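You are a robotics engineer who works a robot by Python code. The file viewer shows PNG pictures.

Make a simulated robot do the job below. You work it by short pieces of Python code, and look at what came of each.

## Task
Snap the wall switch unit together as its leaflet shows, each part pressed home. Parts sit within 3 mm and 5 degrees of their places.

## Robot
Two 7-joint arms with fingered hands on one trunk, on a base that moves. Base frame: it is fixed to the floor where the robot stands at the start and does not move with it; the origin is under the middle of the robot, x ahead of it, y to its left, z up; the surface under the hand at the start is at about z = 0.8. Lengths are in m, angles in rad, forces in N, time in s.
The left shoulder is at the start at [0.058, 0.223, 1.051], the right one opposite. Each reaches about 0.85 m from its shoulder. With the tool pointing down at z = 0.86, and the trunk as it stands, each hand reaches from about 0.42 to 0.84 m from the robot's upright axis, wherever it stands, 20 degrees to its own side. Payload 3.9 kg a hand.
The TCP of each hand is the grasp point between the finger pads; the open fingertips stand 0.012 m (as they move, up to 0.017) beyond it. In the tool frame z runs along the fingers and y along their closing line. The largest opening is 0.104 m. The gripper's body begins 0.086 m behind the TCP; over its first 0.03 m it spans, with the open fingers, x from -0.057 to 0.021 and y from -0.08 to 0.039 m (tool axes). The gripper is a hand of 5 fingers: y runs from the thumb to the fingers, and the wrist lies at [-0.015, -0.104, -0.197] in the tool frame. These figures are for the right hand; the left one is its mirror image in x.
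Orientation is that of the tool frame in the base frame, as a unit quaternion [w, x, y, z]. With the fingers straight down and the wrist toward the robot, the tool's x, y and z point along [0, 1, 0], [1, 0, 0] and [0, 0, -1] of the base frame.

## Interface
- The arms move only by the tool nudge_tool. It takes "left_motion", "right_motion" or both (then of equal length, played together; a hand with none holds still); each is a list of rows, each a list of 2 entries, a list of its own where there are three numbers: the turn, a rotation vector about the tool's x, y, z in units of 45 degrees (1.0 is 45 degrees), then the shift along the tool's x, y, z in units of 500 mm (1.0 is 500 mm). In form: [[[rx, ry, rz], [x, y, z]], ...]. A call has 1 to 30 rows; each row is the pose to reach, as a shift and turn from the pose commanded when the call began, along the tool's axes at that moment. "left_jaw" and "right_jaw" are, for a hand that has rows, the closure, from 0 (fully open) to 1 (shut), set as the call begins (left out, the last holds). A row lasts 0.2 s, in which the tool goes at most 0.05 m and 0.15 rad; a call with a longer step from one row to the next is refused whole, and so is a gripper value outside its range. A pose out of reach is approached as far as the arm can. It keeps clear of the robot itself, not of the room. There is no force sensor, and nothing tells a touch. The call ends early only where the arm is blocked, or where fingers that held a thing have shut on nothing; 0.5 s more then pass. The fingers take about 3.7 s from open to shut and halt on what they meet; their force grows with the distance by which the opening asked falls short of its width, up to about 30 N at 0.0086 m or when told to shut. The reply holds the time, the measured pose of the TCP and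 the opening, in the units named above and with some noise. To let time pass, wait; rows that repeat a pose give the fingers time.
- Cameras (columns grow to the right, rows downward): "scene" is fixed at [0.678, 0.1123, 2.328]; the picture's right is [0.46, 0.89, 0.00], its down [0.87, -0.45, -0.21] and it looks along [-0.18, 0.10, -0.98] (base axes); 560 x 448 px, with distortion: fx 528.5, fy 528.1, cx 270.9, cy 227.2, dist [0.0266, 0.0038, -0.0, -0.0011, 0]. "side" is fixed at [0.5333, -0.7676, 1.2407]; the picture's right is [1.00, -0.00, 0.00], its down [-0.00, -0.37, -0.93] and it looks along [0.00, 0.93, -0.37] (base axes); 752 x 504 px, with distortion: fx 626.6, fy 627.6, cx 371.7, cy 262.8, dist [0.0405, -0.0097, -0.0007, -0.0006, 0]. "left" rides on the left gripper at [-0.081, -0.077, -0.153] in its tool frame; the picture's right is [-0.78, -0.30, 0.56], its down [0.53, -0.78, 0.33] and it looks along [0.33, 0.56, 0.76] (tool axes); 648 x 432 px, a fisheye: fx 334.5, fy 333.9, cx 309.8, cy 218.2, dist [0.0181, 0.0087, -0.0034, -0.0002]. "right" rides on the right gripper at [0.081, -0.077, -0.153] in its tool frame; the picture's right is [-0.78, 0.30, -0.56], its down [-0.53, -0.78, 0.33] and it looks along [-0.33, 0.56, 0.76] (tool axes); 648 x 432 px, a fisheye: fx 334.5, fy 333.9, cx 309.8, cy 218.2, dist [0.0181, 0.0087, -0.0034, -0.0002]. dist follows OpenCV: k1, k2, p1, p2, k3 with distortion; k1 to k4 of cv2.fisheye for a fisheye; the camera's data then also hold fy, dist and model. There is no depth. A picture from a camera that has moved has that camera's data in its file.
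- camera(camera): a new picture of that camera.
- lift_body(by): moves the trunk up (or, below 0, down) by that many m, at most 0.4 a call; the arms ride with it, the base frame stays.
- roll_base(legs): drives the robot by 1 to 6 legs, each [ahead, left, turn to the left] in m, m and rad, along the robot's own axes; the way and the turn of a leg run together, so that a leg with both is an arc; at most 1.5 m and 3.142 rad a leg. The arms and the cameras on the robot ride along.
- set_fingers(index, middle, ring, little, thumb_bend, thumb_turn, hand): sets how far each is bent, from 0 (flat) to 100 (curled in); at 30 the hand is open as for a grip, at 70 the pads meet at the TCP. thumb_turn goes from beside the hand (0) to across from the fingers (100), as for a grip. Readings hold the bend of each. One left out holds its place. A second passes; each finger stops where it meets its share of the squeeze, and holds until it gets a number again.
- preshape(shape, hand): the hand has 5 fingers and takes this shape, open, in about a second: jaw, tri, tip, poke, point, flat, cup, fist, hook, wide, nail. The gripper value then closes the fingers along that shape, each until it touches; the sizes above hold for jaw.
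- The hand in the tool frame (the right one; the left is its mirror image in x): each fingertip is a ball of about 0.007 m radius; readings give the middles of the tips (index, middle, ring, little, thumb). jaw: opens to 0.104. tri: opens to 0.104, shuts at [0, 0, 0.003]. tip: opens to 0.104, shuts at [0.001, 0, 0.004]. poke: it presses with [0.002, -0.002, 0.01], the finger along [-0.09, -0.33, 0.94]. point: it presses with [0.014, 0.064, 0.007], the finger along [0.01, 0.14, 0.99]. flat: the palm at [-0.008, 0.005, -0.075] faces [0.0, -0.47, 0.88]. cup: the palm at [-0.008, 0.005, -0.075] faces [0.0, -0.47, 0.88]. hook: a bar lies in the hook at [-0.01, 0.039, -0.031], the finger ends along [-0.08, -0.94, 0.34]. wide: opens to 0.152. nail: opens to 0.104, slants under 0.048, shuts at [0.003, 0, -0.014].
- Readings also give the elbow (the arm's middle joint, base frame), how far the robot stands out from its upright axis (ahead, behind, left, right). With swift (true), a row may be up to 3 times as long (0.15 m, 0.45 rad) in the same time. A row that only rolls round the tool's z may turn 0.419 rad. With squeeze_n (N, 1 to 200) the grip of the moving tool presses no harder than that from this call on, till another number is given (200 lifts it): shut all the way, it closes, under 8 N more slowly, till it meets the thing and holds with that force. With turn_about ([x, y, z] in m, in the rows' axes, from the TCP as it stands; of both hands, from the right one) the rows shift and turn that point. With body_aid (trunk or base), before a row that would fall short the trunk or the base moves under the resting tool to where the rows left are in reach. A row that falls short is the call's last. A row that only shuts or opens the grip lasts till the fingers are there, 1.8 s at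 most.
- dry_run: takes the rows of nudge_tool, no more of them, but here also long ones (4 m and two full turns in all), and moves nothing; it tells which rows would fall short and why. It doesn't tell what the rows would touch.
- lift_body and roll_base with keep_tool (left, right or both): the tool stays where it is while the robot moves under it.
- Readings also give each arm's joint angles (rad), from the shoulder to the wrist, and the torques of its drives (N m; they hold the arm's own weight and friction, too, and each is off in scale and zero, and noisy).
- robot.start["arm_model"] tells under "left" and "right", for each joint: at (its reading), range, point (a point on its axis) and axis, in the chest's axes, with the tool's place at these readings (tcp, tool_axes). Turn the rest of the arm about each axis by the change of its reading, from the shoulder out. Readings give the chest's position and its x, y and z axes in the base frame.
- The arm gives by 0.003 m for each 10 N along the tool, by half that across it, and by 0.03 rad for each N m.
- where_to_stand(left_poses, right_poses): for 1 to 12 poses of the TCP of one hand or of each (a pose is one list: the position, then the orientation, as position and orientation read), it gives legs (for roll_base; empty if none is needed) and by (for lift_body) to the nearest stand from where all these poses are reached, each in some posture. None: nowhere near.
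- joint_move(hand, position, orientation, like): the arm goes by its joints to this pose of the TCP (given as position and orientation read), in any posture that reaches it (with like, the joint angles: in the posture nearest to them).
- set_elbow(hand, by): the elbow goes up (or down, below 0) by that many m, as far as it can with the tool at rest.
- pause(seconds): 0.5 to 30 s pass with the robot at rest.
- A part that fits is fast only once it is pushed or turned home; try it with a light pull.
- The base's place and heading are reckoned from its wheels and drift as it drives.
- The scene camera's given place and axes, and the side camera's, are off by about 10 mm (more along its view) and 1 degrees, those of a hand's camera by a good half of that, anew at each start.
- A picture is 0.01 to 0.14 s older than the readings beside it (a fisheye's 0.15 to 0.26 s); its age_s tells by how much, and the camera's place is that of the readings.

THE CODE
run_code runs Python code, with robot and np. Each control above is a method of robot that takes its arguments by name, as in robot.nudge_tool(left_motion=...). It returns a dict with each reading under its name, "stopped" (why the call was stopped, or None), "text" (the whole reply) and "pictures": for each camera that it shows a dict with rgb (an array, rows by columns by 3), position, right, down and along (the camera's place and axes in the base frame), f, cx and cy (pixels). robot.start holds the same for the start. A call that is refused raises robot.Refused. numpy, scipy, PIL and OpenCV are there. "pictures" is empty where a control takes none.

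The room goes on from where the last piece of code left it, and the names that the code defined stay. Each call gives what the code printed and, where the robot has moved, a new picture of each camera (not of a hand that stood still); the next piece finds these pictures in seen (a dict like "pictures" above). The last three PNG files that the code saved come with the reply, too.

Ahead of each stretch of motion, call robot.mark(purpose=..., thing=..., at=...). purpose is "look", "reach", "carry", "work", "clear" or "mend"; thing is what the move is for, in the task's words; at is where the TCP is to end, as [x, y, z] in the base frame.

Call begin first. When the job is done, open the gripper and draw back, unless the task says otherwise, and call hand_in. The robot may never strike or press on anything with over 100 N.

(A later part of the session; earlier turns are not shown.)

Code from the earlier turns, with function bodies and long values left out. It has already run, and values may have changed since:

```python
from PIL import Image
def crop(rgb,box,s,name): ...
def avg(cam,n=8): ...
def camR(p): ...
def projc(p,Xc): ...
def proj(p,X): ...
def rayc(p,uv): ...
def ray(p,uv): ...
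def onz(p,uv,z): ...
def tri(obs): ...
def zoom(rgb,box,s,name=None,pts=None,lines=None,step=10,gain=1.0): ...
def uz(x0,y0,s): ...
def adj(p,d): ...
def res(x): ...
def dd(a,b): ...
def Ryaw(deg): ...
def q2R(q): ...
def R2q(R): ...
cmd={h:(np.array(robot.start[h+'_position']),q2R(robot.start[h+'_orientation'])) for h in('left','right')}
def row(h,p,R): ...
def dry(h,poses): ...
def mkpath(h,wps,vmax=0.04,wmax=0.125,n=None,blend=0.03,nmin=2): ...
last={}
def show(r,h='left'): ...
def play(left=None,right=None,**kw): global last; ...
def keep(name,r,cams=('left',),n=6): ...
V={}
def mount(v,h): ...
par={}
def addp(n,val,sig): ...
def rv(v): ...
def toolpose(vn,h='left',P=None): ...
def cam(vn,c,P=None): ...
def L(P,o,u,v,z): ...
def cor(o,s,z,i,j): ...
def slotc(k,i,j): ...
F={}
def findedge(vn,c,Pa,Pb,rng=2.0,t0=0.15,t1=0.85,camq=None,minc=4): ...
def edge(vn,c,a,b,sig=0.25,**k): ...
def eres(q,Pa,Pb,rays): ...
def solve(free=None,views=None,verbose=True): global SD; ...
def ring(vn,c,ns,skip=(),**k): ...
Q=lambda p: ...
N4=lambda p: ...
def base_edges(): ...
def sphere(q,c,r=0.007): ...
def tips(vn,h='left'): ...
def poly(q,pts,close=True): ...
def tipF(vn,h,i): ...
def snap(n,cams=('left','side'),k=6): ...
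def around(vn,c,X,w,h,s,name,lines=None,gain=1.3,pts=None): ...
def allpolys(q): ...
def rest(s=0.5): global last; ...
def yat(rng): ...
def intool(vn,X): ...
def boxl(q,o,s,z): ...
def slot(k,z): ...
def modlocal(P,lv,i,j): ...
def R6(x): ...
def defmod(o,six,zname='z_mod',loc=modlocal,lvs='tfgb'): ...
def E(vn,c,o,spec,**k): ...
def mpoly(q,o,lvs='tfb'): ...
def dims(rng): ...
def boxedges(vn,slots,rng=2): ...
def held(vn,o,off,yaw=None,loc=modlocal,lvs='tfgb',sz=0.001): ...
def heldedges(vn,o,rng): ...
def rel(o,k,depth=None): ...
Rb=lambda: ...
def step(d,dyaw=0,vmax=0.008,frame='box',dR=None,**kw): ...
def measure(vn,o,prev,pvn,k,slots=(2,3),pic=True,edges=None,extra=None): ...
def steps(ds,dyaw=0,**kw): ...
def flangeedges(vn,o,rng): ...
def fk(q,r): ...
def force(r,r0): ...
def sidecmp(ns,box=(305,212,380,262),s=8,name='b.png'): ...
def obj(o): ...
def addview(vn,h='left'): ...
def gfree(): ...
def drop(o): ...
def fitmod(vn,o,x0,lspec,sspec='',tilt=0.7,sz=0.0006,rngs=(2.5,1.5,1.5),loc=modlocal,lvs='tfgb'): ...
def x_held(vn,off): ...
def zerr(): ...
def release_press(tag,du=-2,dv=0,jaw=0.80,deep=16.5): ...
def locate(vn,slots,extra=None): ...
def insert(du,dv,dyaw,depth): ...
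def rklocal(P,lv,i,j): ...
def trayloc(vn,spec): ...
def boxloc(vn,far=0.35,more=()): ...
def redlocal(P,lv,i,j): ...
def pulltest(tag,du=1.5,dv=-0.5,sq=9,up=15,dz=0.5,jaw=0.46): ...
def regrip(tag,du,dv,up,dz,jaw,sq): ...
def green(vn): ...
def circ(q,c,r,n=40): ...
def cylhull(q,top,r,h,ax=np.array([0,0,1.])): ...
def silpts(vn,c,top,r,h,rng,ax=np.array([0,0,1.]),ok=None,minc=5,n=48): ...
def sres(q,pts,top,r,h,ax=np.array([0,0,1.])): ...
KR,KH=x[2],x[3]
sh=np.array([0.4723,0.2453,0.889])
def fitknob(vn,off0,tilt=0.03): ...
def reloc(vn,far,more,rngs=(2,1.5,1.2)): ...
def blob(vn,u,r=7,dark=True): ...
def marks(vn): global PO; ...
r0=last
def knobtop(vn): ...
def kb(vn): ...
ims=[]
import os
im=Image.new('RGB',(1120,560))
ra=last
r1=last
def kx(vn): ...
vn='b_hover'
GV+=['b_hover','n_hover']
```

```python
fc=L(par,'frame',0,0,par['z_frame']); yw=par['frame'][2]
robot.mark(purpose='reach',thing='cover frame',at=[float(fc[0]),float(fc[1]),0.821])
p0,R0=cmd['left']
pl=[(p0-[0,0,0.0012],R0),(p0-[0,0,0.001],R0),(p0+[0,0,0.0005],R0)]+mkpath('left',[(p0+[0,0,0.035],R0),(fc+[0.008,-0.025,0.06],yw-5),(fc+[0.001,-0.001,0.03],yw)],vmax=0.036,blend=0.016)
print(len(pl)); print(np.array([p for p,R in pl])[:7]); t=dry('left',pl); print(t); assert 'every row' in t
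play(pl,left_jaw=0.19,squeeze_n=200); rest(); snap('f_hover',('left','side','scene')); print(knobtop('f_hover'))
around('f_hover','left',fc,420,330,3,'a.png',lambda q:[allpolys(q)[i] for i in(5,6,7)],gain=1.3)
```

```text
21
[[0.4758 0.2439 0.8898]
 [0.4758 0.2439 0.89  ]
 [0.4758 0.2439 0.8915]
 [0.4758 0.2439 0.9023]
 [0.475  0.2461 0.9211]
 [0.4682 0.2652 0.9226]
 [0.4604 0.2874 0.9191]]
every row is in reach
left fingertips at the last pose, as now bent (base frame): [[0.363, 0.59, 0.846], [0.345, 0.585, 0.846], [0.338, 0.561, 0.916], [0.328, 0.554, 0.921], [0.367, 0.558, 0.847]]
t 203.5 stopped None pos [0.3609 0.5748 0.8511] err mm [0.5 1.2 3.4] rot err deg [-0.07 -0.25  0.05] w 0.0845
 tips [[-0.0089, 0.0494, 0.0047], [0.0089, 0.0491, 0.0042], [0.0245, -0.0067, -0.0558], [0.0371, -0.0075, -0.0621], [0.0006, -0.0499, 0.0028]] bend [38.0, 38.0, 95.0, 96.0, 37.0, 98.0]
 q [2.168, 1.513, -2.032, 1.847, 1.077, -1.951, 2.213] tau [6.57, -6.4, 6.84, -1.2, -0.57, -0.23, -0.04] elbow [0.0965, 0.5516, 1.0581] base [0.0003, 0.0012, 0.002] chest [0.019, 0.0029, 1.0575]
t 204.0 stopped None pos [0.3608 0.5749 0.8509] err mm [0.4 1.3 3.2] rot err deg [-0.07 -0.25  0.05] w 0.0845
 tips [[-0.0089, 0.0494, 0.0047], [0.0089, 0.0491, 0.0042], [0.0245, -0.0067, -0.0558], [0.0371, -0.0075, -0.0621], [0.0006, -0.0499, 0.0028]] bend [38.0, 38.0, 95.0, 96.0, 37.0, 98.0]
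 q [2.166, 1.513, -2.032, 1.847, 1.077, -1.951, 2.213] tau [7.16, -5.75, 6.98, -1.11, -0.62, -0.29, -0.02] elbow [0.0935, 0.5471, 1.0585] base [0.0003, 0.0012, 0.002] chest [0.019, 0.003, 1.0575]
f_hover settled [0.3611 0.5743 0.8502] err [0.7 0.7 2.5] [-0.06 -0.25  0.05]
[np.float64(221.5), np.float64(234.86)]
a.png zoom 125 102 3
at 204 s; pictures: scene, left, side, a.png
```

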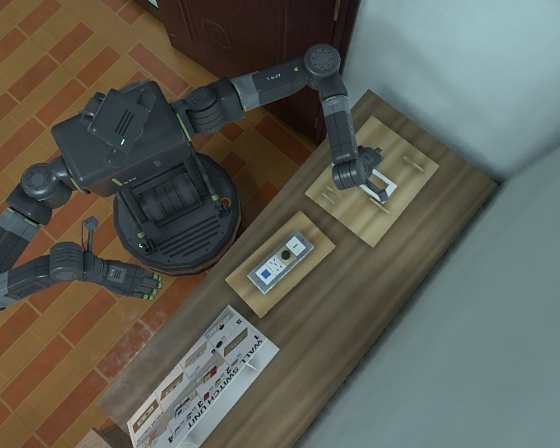

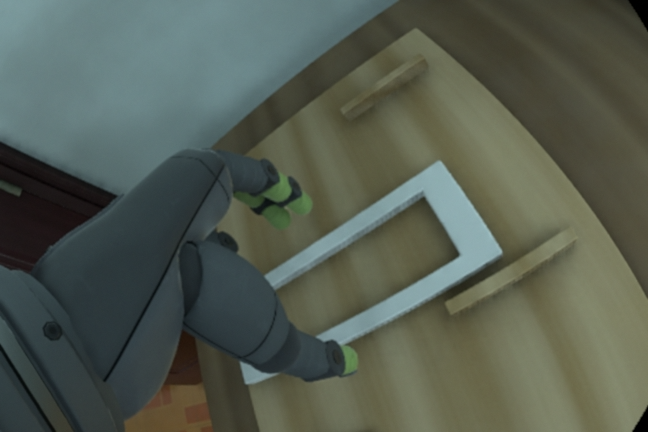

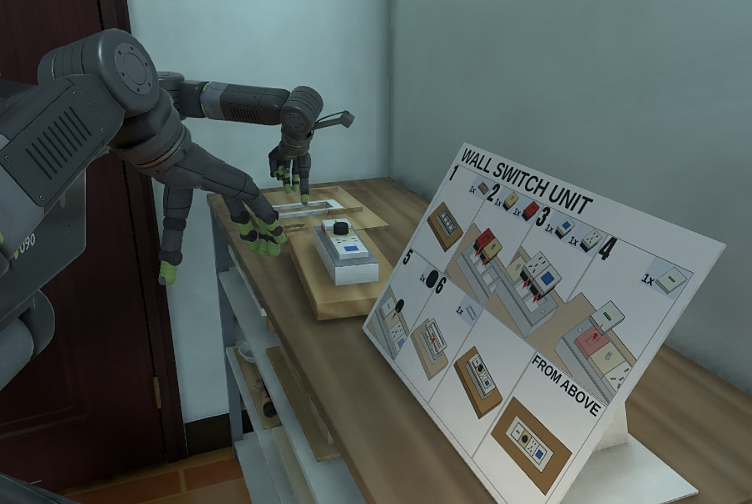

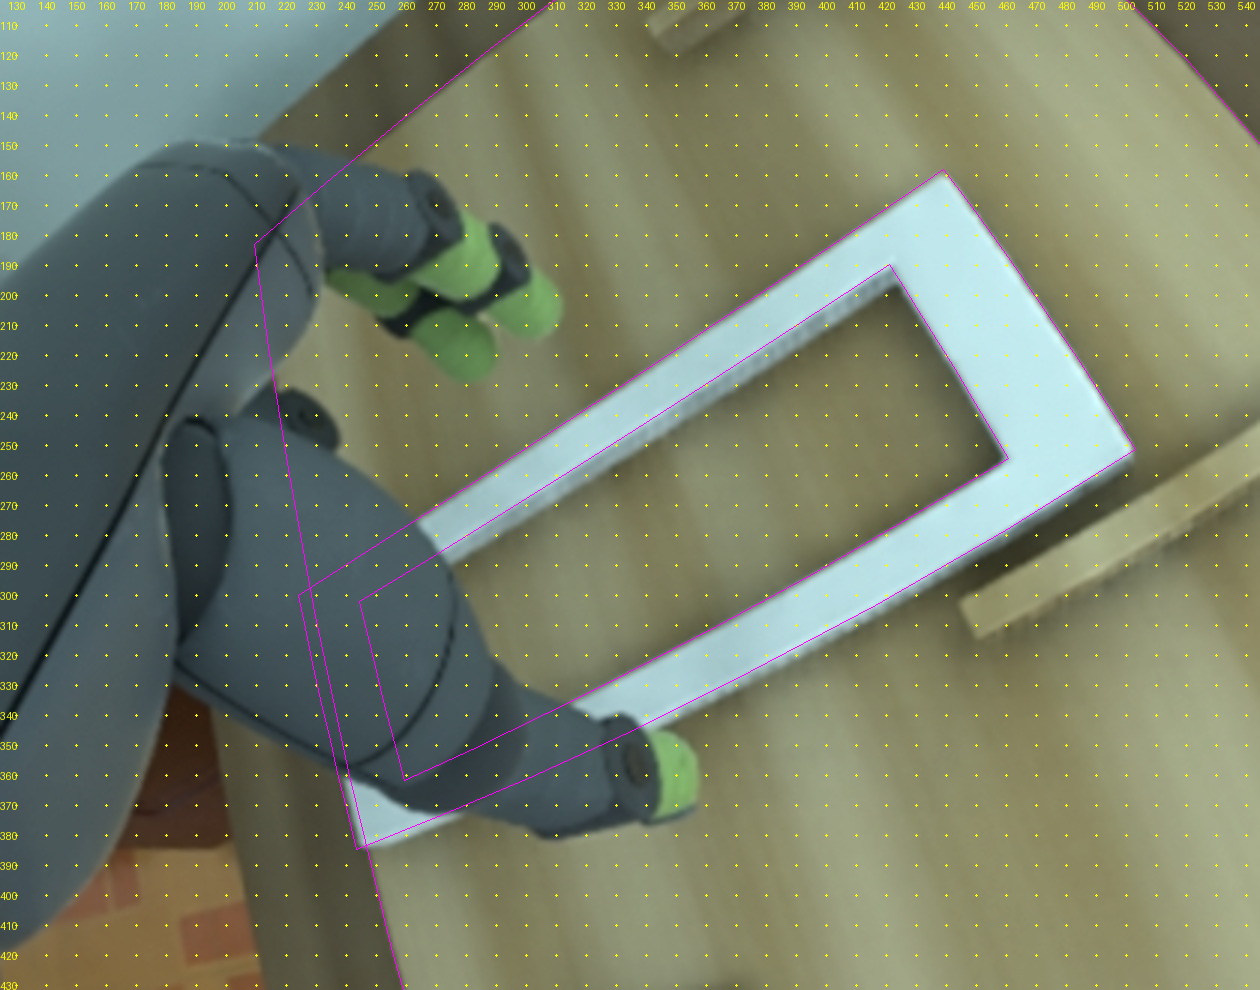

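```python
import inspect
Image.fromarray(V['f_hover']['left']['rgb'].astype(np.uint8)).resize((1296,864)).save('a.png')
Image.fromarray(robot.camera(camera='side')['pictures']['side']['rgb']).resize((1504,1008)).save('b.png')
Image.fromarray(robot.camera(camera='scene')['pictures']['scene']['rgb']).resize((1120,896)).save('c.png')
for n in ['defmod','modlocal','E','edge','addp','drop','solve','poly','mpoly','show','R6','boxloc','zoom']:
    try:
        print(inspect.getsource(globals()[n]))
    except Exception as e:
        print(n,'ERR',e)
print({k:np.round(v,4) for k,v in par.items() if not k.startswith('v_')})
```

```text
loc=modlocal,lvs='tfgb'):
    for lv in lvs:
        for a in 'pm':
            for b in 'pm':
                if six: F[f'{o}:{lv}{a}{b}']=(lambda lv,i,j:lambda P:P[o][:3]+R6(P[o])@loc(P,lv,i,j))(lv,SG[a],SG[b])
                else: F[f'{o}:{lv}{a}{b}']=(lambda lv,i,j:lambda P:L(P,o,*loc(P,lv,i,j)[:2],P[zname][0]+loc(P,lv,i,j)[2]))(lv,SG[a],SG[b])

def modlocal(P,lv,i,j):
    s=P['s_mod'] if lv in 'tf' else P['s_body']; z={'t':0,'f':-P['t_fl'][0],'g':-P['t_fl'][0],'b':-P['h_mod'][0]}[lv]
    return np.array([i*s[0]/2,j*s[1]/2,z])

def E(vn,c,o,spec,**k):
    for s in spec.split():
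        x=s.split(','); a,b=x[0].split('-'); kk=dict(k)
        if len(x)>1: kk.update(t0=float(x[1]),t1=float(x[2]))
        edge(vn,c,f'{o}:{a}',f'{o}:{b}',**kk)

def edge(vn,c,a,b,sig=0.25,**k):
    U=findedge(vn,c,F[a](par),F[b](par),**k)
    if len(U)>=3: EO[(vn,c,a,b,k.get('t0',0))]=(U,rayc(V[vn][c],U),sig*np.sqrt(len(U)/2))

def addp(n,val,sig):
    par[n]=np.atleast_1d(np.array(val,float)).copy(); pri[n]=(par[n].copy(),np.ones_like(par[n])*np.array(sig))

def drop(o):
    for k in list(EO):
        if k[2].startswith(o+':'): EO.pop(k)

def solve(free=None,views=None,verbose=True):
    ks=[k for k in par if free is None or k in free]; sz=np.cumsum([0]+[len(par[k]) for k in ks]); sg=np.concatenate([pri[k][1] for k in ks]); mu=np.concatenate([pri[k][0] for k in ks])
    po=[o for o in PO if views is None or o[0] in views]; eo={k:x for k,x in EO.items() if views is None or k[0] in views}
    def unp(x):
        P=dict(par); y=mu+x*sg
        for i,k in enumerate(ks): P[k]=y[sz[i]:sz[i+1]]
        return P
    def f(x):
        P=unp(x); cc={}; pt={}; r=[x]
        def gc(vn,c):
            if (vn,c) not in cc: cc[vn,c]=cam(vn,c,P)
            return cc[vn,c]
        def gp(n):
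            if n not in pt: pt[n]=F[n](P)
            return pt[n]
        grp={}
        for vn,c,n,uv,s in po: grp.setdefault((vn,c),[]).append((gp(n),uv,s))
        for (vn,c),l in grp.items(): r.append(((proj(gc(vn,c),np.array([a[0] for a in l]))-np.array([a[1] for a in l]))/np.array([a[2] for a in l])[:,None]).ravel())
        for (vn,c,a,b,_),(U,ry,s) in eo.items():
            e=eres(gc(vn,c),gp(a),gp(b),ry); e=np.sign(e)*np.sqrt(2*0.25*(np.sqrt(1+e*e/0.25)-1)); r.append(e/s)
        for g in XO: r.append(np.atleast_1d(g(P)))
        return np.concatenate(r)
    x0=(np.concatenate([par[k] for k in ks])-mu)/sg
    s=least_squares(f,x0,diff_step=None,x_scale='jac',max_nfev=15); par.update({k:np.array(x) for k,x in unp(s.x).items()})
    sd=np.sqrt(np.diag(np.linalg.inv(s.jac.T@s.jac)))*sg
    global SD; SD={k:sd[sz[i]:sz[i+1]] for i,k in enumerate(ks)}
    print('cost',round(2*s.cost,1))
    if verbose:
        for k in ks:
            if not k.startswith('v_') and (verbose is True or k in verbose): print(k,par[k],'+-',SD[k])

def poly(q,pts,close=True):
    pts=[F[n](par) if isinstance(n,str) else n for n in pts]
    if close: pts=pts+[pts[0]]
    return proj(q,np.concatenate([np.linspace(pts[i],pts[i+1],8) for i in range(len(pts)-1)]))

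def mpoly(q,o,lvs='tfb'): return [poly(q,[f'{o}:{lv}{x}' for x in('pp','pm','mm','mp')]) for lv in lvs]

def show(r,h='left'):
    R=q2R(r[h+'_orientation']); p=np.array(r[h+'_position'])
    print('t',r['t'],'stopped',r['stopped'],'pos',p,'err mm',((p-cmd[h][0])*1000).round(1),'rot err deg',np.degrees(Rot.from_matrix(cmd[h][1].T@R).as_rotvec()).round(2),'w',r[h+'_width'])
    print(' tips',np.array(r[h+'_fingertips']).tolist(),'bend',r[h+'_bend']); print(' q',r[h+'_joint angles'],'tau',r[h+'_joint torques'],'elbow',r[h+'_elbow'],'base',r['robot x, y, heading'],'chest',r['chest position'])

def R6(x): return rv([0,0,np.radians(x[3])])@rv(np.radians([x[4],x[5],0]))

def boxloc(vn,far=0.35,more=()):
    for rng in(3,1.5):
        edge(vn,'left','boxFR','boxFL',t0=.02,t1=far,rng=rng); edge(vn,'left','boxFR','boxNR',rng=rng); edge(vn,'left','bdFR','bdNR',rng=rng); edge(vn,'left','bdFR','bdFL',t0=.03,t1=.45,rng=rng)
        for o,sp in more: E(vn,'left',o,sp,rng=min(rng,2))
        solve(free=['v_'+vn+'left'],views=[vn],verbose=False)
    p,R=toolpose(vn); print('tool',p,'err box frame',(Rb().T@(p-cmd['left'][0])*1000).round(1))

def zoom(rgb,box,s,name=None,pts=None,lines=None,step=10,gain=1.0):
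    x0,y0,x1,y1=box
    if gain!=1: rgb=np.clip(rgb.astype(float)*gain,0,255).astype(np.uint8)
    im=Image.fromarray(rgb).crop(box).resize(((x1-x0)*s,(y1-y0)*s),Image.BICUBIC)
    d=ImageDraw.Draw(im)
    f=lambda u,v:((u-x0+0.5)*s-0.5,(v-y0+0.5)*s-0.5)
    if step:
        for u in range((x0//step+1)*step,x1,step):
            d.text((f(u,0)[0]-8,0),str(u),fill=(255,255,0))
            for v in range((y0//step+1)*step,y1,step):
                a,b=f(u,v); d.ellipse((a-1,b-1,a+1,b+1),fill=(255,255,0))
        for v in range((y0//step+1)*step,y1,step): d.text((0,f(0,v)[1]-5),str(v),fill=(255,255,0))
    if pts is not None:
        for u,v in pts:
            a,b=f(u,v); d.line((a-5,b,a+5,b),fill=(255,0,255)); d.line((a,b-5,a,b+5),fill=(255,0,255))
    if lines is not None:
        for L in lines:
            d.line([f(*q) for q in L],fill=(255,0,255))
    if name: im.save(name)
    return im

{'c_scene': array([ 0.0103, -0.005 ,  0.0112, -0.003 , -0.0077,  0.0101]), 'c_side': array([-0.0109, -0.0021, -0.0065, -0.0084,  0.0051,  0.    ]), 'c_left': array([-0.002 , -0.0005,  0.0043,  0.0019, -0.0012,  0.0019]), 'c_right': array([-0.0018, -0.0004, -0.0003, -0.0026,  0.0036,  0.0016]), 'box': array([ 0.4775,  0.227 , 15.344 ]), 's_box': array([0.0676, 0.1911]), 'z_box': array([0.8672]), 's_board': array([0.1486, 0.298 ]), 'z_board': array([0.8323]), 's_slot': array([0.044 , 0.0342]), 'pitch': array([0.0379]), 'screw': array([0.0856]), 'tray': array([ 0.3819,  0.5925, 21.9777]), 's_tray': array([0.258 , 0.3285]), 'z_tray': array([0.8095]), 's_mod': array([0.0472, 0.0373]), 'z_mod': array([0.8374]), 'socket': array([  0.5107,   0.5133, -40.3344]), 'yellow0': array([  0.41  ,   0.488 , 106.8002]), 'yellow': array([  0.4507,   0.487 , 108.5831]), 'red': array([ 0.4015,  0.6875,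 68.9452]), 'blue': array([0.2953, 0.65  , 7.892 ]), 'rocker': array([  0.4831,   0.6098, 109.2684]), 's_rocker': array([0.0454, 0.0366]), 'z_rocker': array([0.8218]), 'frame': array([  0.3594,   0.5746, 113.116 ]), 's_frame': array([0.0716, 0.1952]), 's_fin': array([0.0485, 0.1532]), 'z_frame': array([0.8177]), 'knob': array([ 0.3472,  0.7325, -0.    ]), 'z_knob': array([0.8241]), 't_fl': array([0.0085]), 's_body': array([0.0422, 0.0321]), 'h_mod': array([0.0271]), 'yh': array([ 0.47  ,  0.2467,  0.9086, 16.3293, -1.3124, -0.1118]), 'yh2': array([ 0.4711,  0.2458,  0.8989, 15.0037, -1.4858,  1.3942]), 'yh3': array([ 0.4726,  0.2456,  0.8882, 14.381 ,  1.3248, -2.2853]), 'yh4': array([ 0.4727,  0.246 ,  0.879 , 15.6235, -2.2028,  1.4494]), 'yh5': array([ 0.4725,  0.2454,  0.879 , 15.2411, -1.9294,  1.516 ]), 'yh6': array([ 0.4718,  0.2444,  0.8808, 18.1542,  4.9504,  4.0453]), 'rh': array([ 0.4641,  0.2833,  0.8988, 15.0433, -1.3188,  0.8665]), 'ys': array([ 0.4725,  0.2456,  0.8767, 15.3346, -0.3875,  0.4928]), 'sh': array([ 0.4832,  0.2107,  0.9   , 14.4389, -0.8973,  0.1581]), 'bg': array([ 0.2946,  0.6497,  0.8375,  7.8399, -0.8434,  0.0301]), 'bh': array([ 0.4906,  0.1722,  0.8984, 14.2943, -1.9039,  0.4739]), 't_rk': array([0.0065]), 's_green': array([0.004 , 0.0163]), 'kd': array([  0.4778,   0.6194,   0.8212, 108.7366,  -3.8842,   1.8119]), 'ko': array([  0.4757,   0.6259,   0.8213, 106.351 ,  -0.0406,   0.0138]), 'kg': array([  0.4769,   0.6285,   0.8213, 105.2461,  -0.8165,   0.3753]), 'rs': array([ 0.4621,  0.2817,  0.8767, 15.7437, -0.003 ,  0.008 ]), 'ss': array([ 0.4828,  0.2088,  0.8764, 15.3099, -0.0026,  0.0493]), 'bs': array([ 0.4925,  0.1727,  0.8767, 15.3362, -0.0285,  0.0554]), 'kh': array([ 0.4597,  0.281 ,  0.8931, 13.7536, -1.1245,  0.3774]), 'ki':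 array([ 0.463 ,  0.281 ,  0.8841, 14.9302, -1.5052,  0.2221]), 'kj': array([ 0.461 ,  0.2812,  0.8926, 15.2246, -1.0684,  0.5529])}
at 204 s; pictures: a.png, b.png, c.png
```

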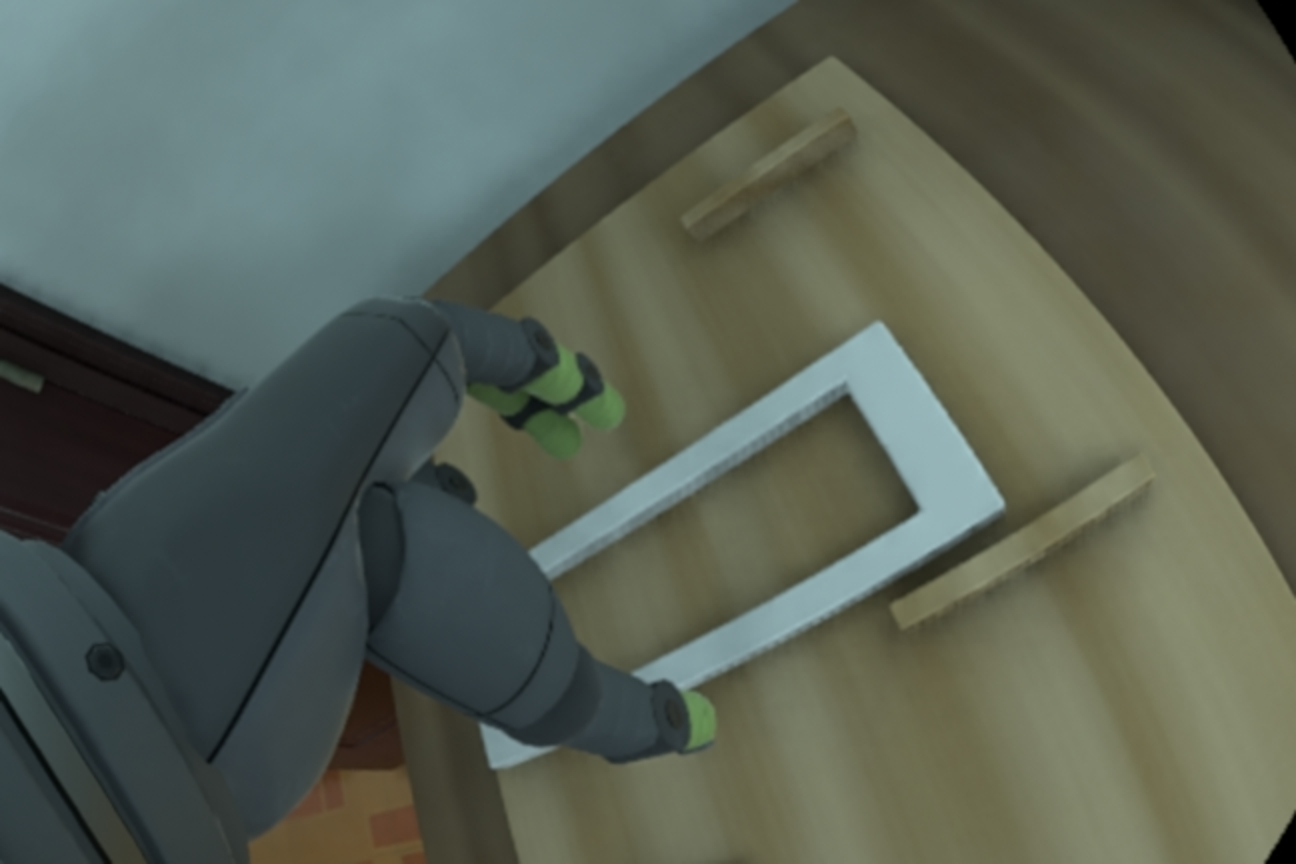

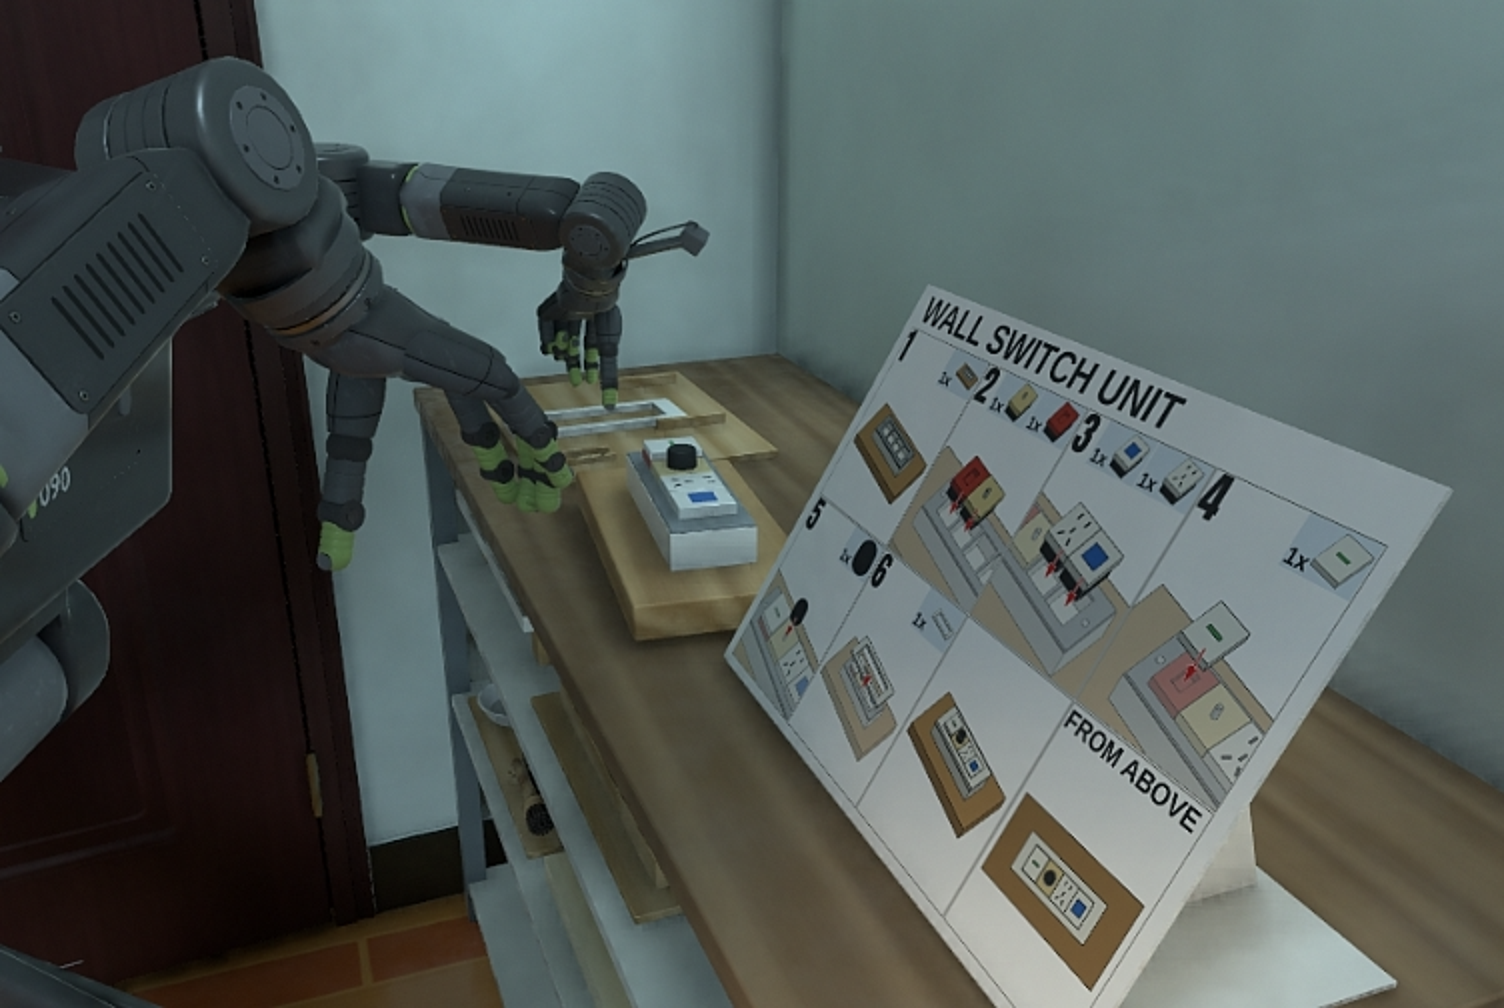

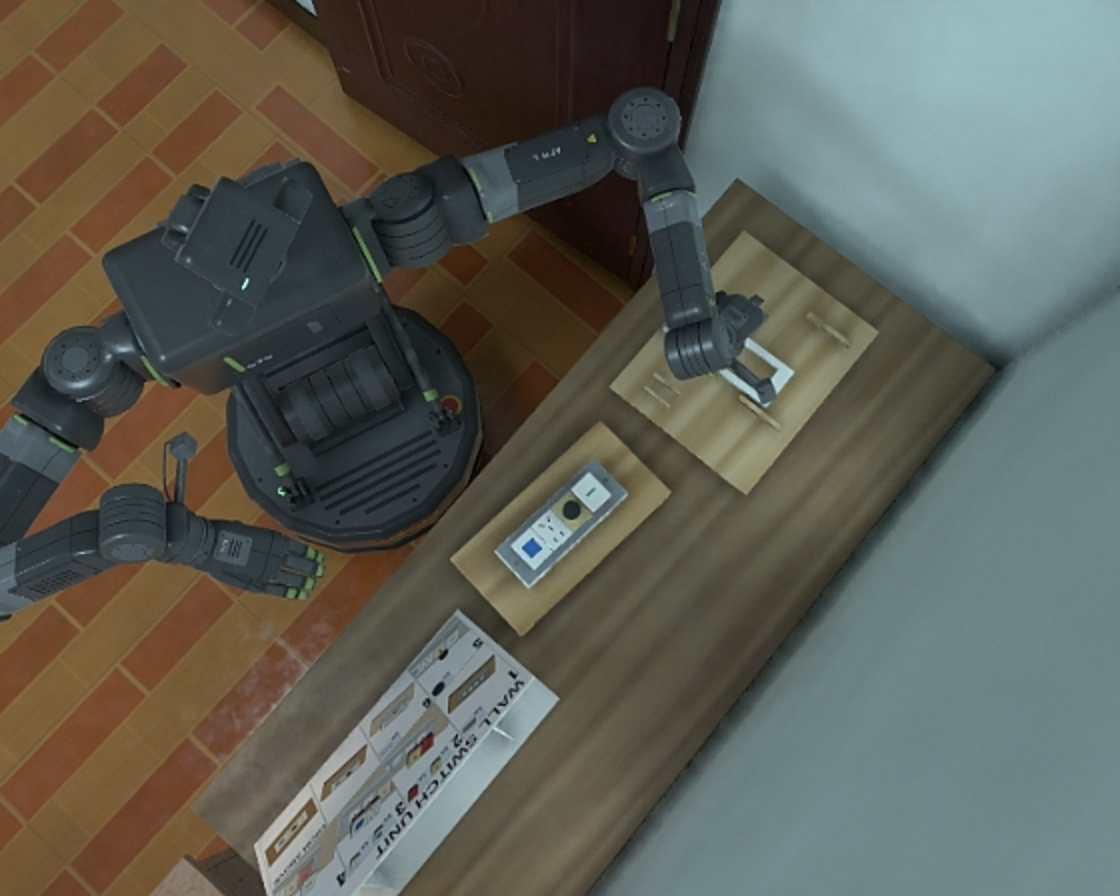

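```python
r0=last
robot.mark(purpose='reach',thing='cover frame',at=[0.3597,0.5742,0.8178])
Rf=cmd['left'][1]
path=[(np.array([0.3601,0.5738,0.840]),Rf),(np.array([0.3598,0.5741,0.830]),Rf),(np.array([0.3597,0.5742,0.823]),Rf),(np.array([0.3597,0.5742,0.8195]),Rf),(np.array([0.3597,0.5742,0.8178]),Rf)]
play(path); rest(); print('F',force(last,r0).round(1),'zerr',zerr())
snap('f_down')
around('f_down','left',np.array([0.3594,0.5746,0.815]),330,270,4,'a.png',lambda q:[poly(q,Q('fr')),poly(q,Q('fi')),poly(q,Q('tr'))])
around('f_down','side',np.array([0.3594,0.5746,0.825]),120,70,10,'b.png',lambda q:[poly(q,Q('fr'))])
```

```text
t 205.4 stopped None pos [0.3601 0.5745 0.8195] err mm [0.4 0.3 1.7] rot err deg [-0.18 -0.27  0.05] w 0.0845
 tips [[-0.0089, 0.0494, 0.0047], [0.0089, 0.0491, 0.0042], [0.0245, -0.0067, -0.0558], [0.0371, -0.0075, -0.0621], [0.0006, -0.0499, 0.0028]] bend [38.0, 38.0, 95.0, 96.0, 37.0, 98.0]
 q [2.101, 1.513, -2.058, 1.845, 1.063, -1.874, 2.258] tau [6.29, -5.27, 6.58, -1.24, -0.49, -0.11, -0.05] elbow [0.0969, 0.5481, 1.0574] base [0.0003, 0.0012, 0.002] chest [0.019, 0.0028, 1.0576]
t 205.9 stopped None pos [0.3602 0.5746 0.8195] err mm [0.5 0.4 1.7] rot err deg [-0.18 -0.27  0.05] w 0.0845
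 tips [[-0.0089, 0.0494, 0.0047], [0.0089, 0.0491, 0.0042], [0.0245, -0.0067, -0.0558], [0.0371, -0.0075, -0.0621], [0.0006, -0.0499, 0.0028]] bend [38.0, 38.0, 95.0, 96.0, 37.0, 98.0]
 q [2.1, 1.511, -2.059, 1.845, 1.063, -1.874, 2.258] tau [6.87, -5.26, 6.69, -1.02, -0.54, -0.23, -0.01] elbow [0.0969, 0.5481, 1.0574] base [0.0003, 0.0012, 0.002] chest [0.019, 0.0028, 1.0576]
F [ 0.1 -0.1  1.1] zerr 1.7000000000000348
f_down settled [0.3592 0.5742 0.8192] err [-0.5  0.   1.4] [-0.14 -0.17  0.02]
a.png zoom 148 140 4
b.png zoom 236 169 10
at 206 s; pictures: scene, left, side, a.png, b.png
```

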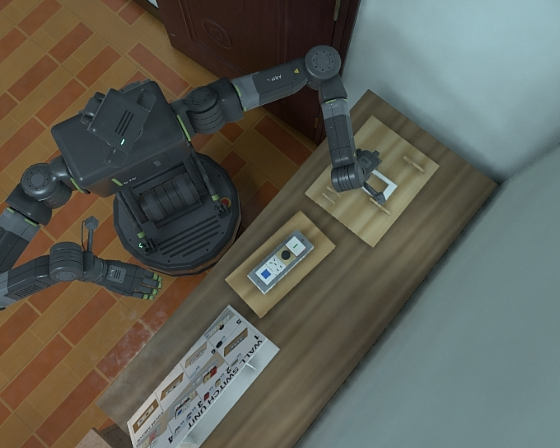

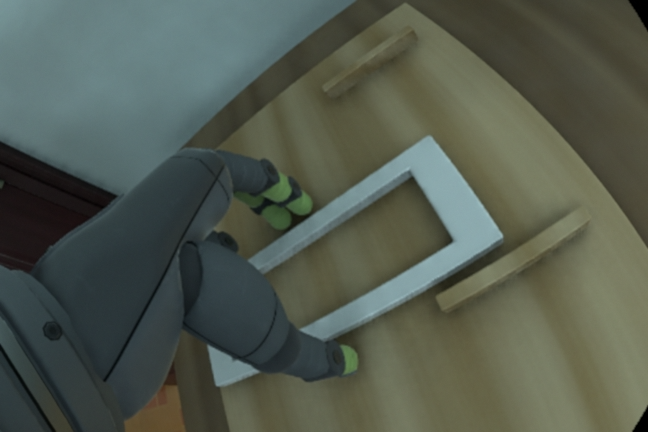

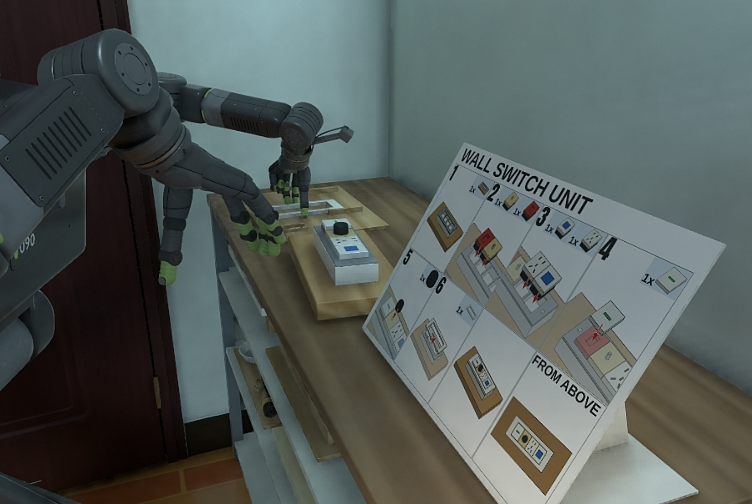

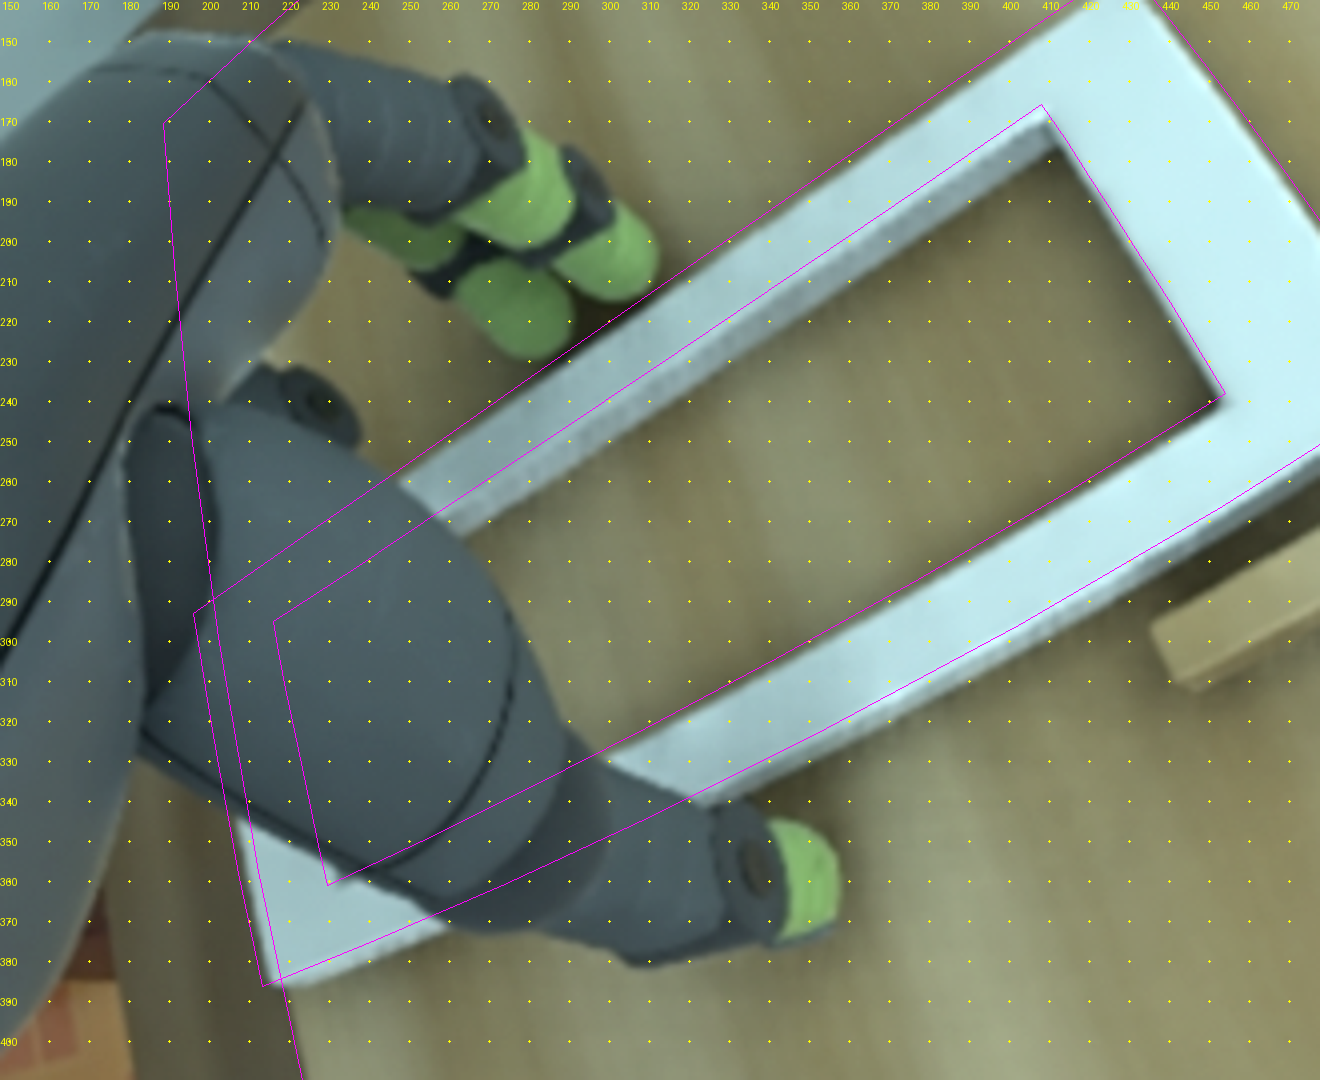

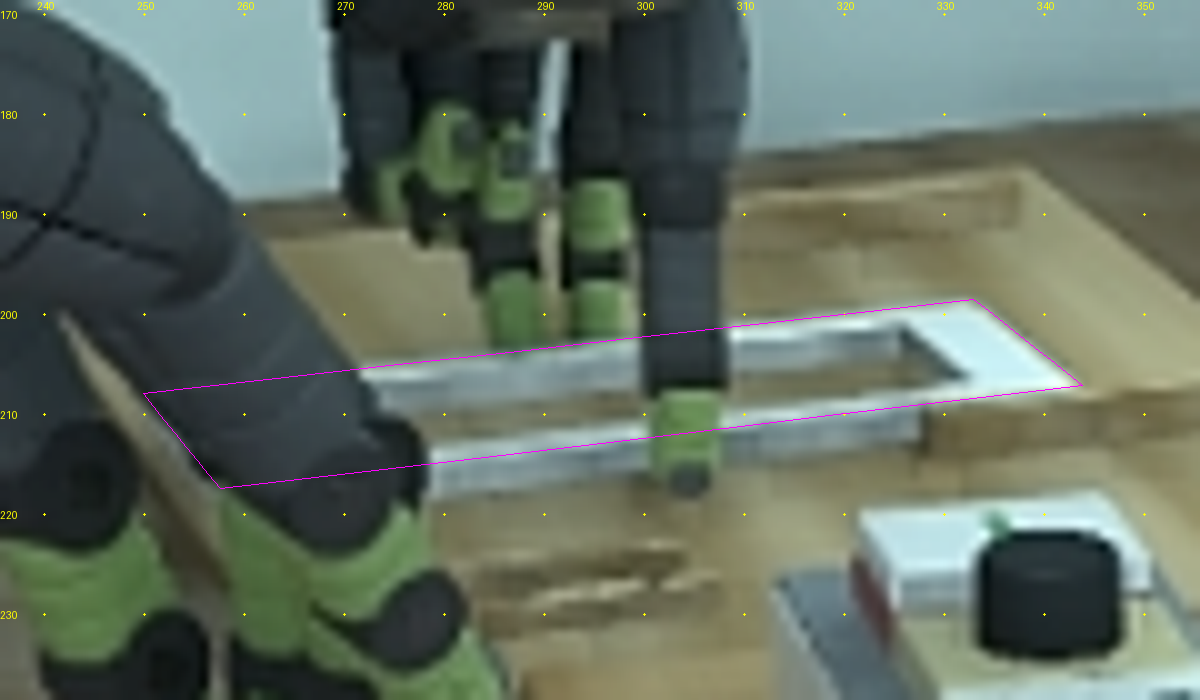

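```python
q=cam('f_down','left')
for n in Q('fr')+Q('fi')+Q('tr'): print(n,F[n](par),proj(q,F[n](par)).round(0))
```

```text
frNL [0.2556 0.5692 0.8177] [[196. 293.]]
frFL [0.4351 0.6458 0.8177] [[429. 131.]]
frFR [0.4632 0.58   0.8177] [[504. 234.]]
frNR [0.2837 0.5033 0.8177] [[213. 386.]]
fiNL [0.2795 0.5668 0.8177] [[216. 295.]]
fiFL [0.4204 0.6269 0.8177] [[408. 166.]]
fiFR [0.4394 0.5824 0.8177] [[454. 238.]]
fiNR [0.2985 0.5222 0.8177] [[230. 361.]]
trNL [0.2008 0.6966 0.8095] [[189. 171.]]
trFL [0.4401 0.7931 0.8095] [[404.  -1.]]
trFR [0.563  0.4885 0.8095] [[722. 399.]]
trNR [0.3238 0.3919 0.8095] [[263. 551.]]
at 206 s; pictures: none, as the robot has not moved
```

```python
frspec=[('frNL','frFL',.36,.97),('frFL','frFR',.05,.95),('fiFL','fiFR',.25,.9),('fiNR','fiFR',.38,.95),('frNL','frNR',.65,.95),('trNL','trFL',.5,.95),('trFL','trFR',.03,.6)]
for a,b,t0,t1 in frspec: edge('f_down','left',a,b,t0=t0,t1=t1,rng=4.5)
solve(free=['v_f_downleft'],views=['f_down'],verbose=False)
trayloc('f_down',frspec)
print(np.degrees(par['v_f_downleft'][:3]))
around('f_down','left',np.array([0.3794,0.5846,0.815]),340,280,4,'a.png',lambda q:[poly(q,Q('fr')),poly(q,Q('fi')),poly(q,Q('tr'))])
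print(intool('f_down',np.array([0.3594,0.5746,0.8177]))*1000)
```

```text
cost 33.0
cost 32.4
cost 32.5
tool [0.3598 0.5748 0.8215] cmd [0.3597 0.5742 0.8178]
[-0.0522 -0.0738  0.0441]
a.png zoom 175 116 4
[ 0.4289 -0.0166  3.8104]
at 206 s; pictures: a.png
```

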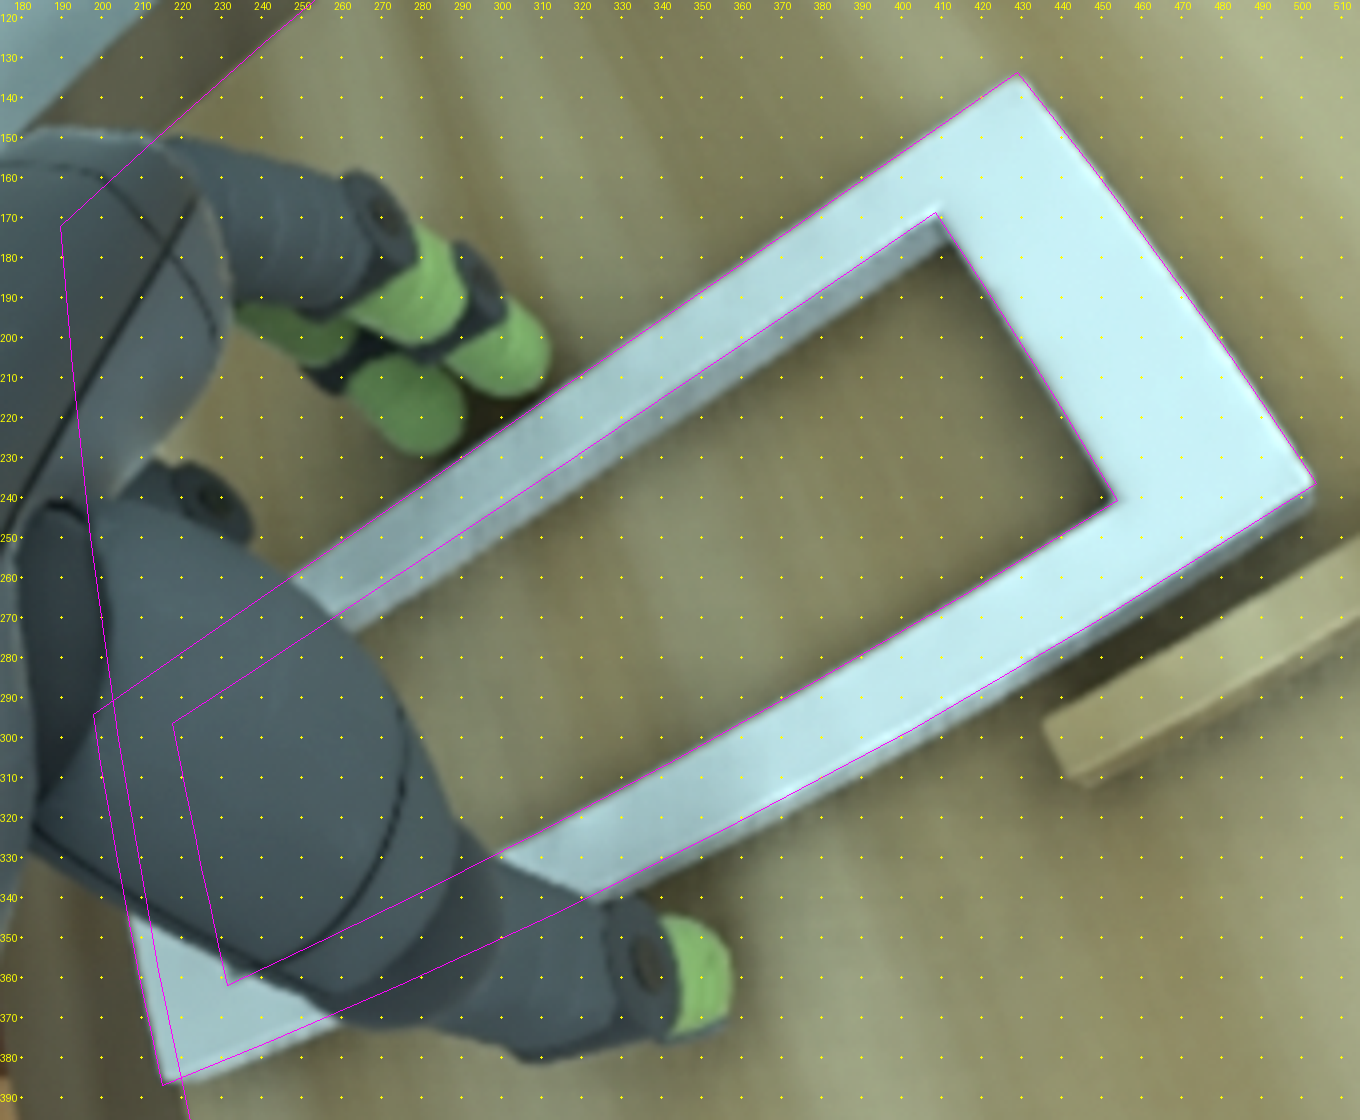

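```python
r1=last
p,R=cmd['left']
play([(p+np.array([0,0,-0.0015]),R)]*5,left_jaw=1.0,squeeze_n=12); rest(); print('F',force(last,r0).round(1),'zerr',zerr())
snap('f_grip')
trspec=[('trNL','trFL',.5,.95),('trFL','trFR',.03,.6)]
trayloc('f_grip',trspec)
around('f_grip','left',np.array([0.3794,0.5846,0.815]),340,280,4,'a.png',lambda q:[poly(q,Q('fr')),poly(q,Q('fi')),poly(q,Q('tr'))])
sidecmp(['f_down','f_grip'],(262,180,350,228),8)
```

```text
t 207.4 stopped None pos [0.3606 0.574  0.8191] err mm [ 0.9 -0.2  2.8] rot err deg [-0.18 -0.27  0.05] w 0.0683
 tips [[-0.0083, 0.0412, 0.004], [0.0088, 0.0412, 0.0036], [0.0245, -0.0071, -0.0582], [0.0364, -0.0078, -0.0644], [-0.0006, -0.0406, 0.0029]] bend [44.0, 44.0, 97.0, 98.0, 44.0, 99.0]
 q [2.098, 1.511, -2.058, 1.845, 1.063, -1.871, 2.26] tau [6.51, -3.89, 6.09, -1.11, -0.34, -0.08, -0.06] elbow [0.0971, 0.5518, 1.0561] base [0.0003, 0.0012, 0.002] chest [0.0188, 0.0025, 1.0576]
t 207.9 stopped None pos [0.3605 0.5741 0.819 ] err mm [ 0.8 -0.1  2.7] rot err deg [-0.07 -0.25  0.05] w 0.0673
 tips [[-0.0077, 0.0407, 0.0045], [0.0088, 0.0412, 0.0036], [0.0253, -0.0072, -0.0616], [0.0354, -0.0082, -0.0674], [-0.0006, -0.0406, 0.0029]] bend [44.0, 44.0, 99.0, 100.0, 44.0, 99.0]
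 q [2.098, 1.511, -2.058, 1.845, 1.063, -1.871, 2.258] tau [6.24, -4.54, 6.03, -0.94, -0.39, -0.12, -0.01] elbow [0.0952, 0.5503, 1.0554] base [0.0003, 0.0012, 0.002] chest [0.0188, 0.0026, 1.0576]
F [ 0.2 -0.4  3.4] zerr 2.6999999999999247
f_grip settled [0.3609 0.5743 0.8193] err [1.2 0.1 3. ] [-0.07 -0.27 -0.01]
cost 13.9
cost 13.9
tool [0.3603 0.5748 0.8202] cmd [0.3597 0.5742 0.8163]
a.png zoom 173 115 4
at 208 s; pictures: scene, left, side, a.png, b.png
```

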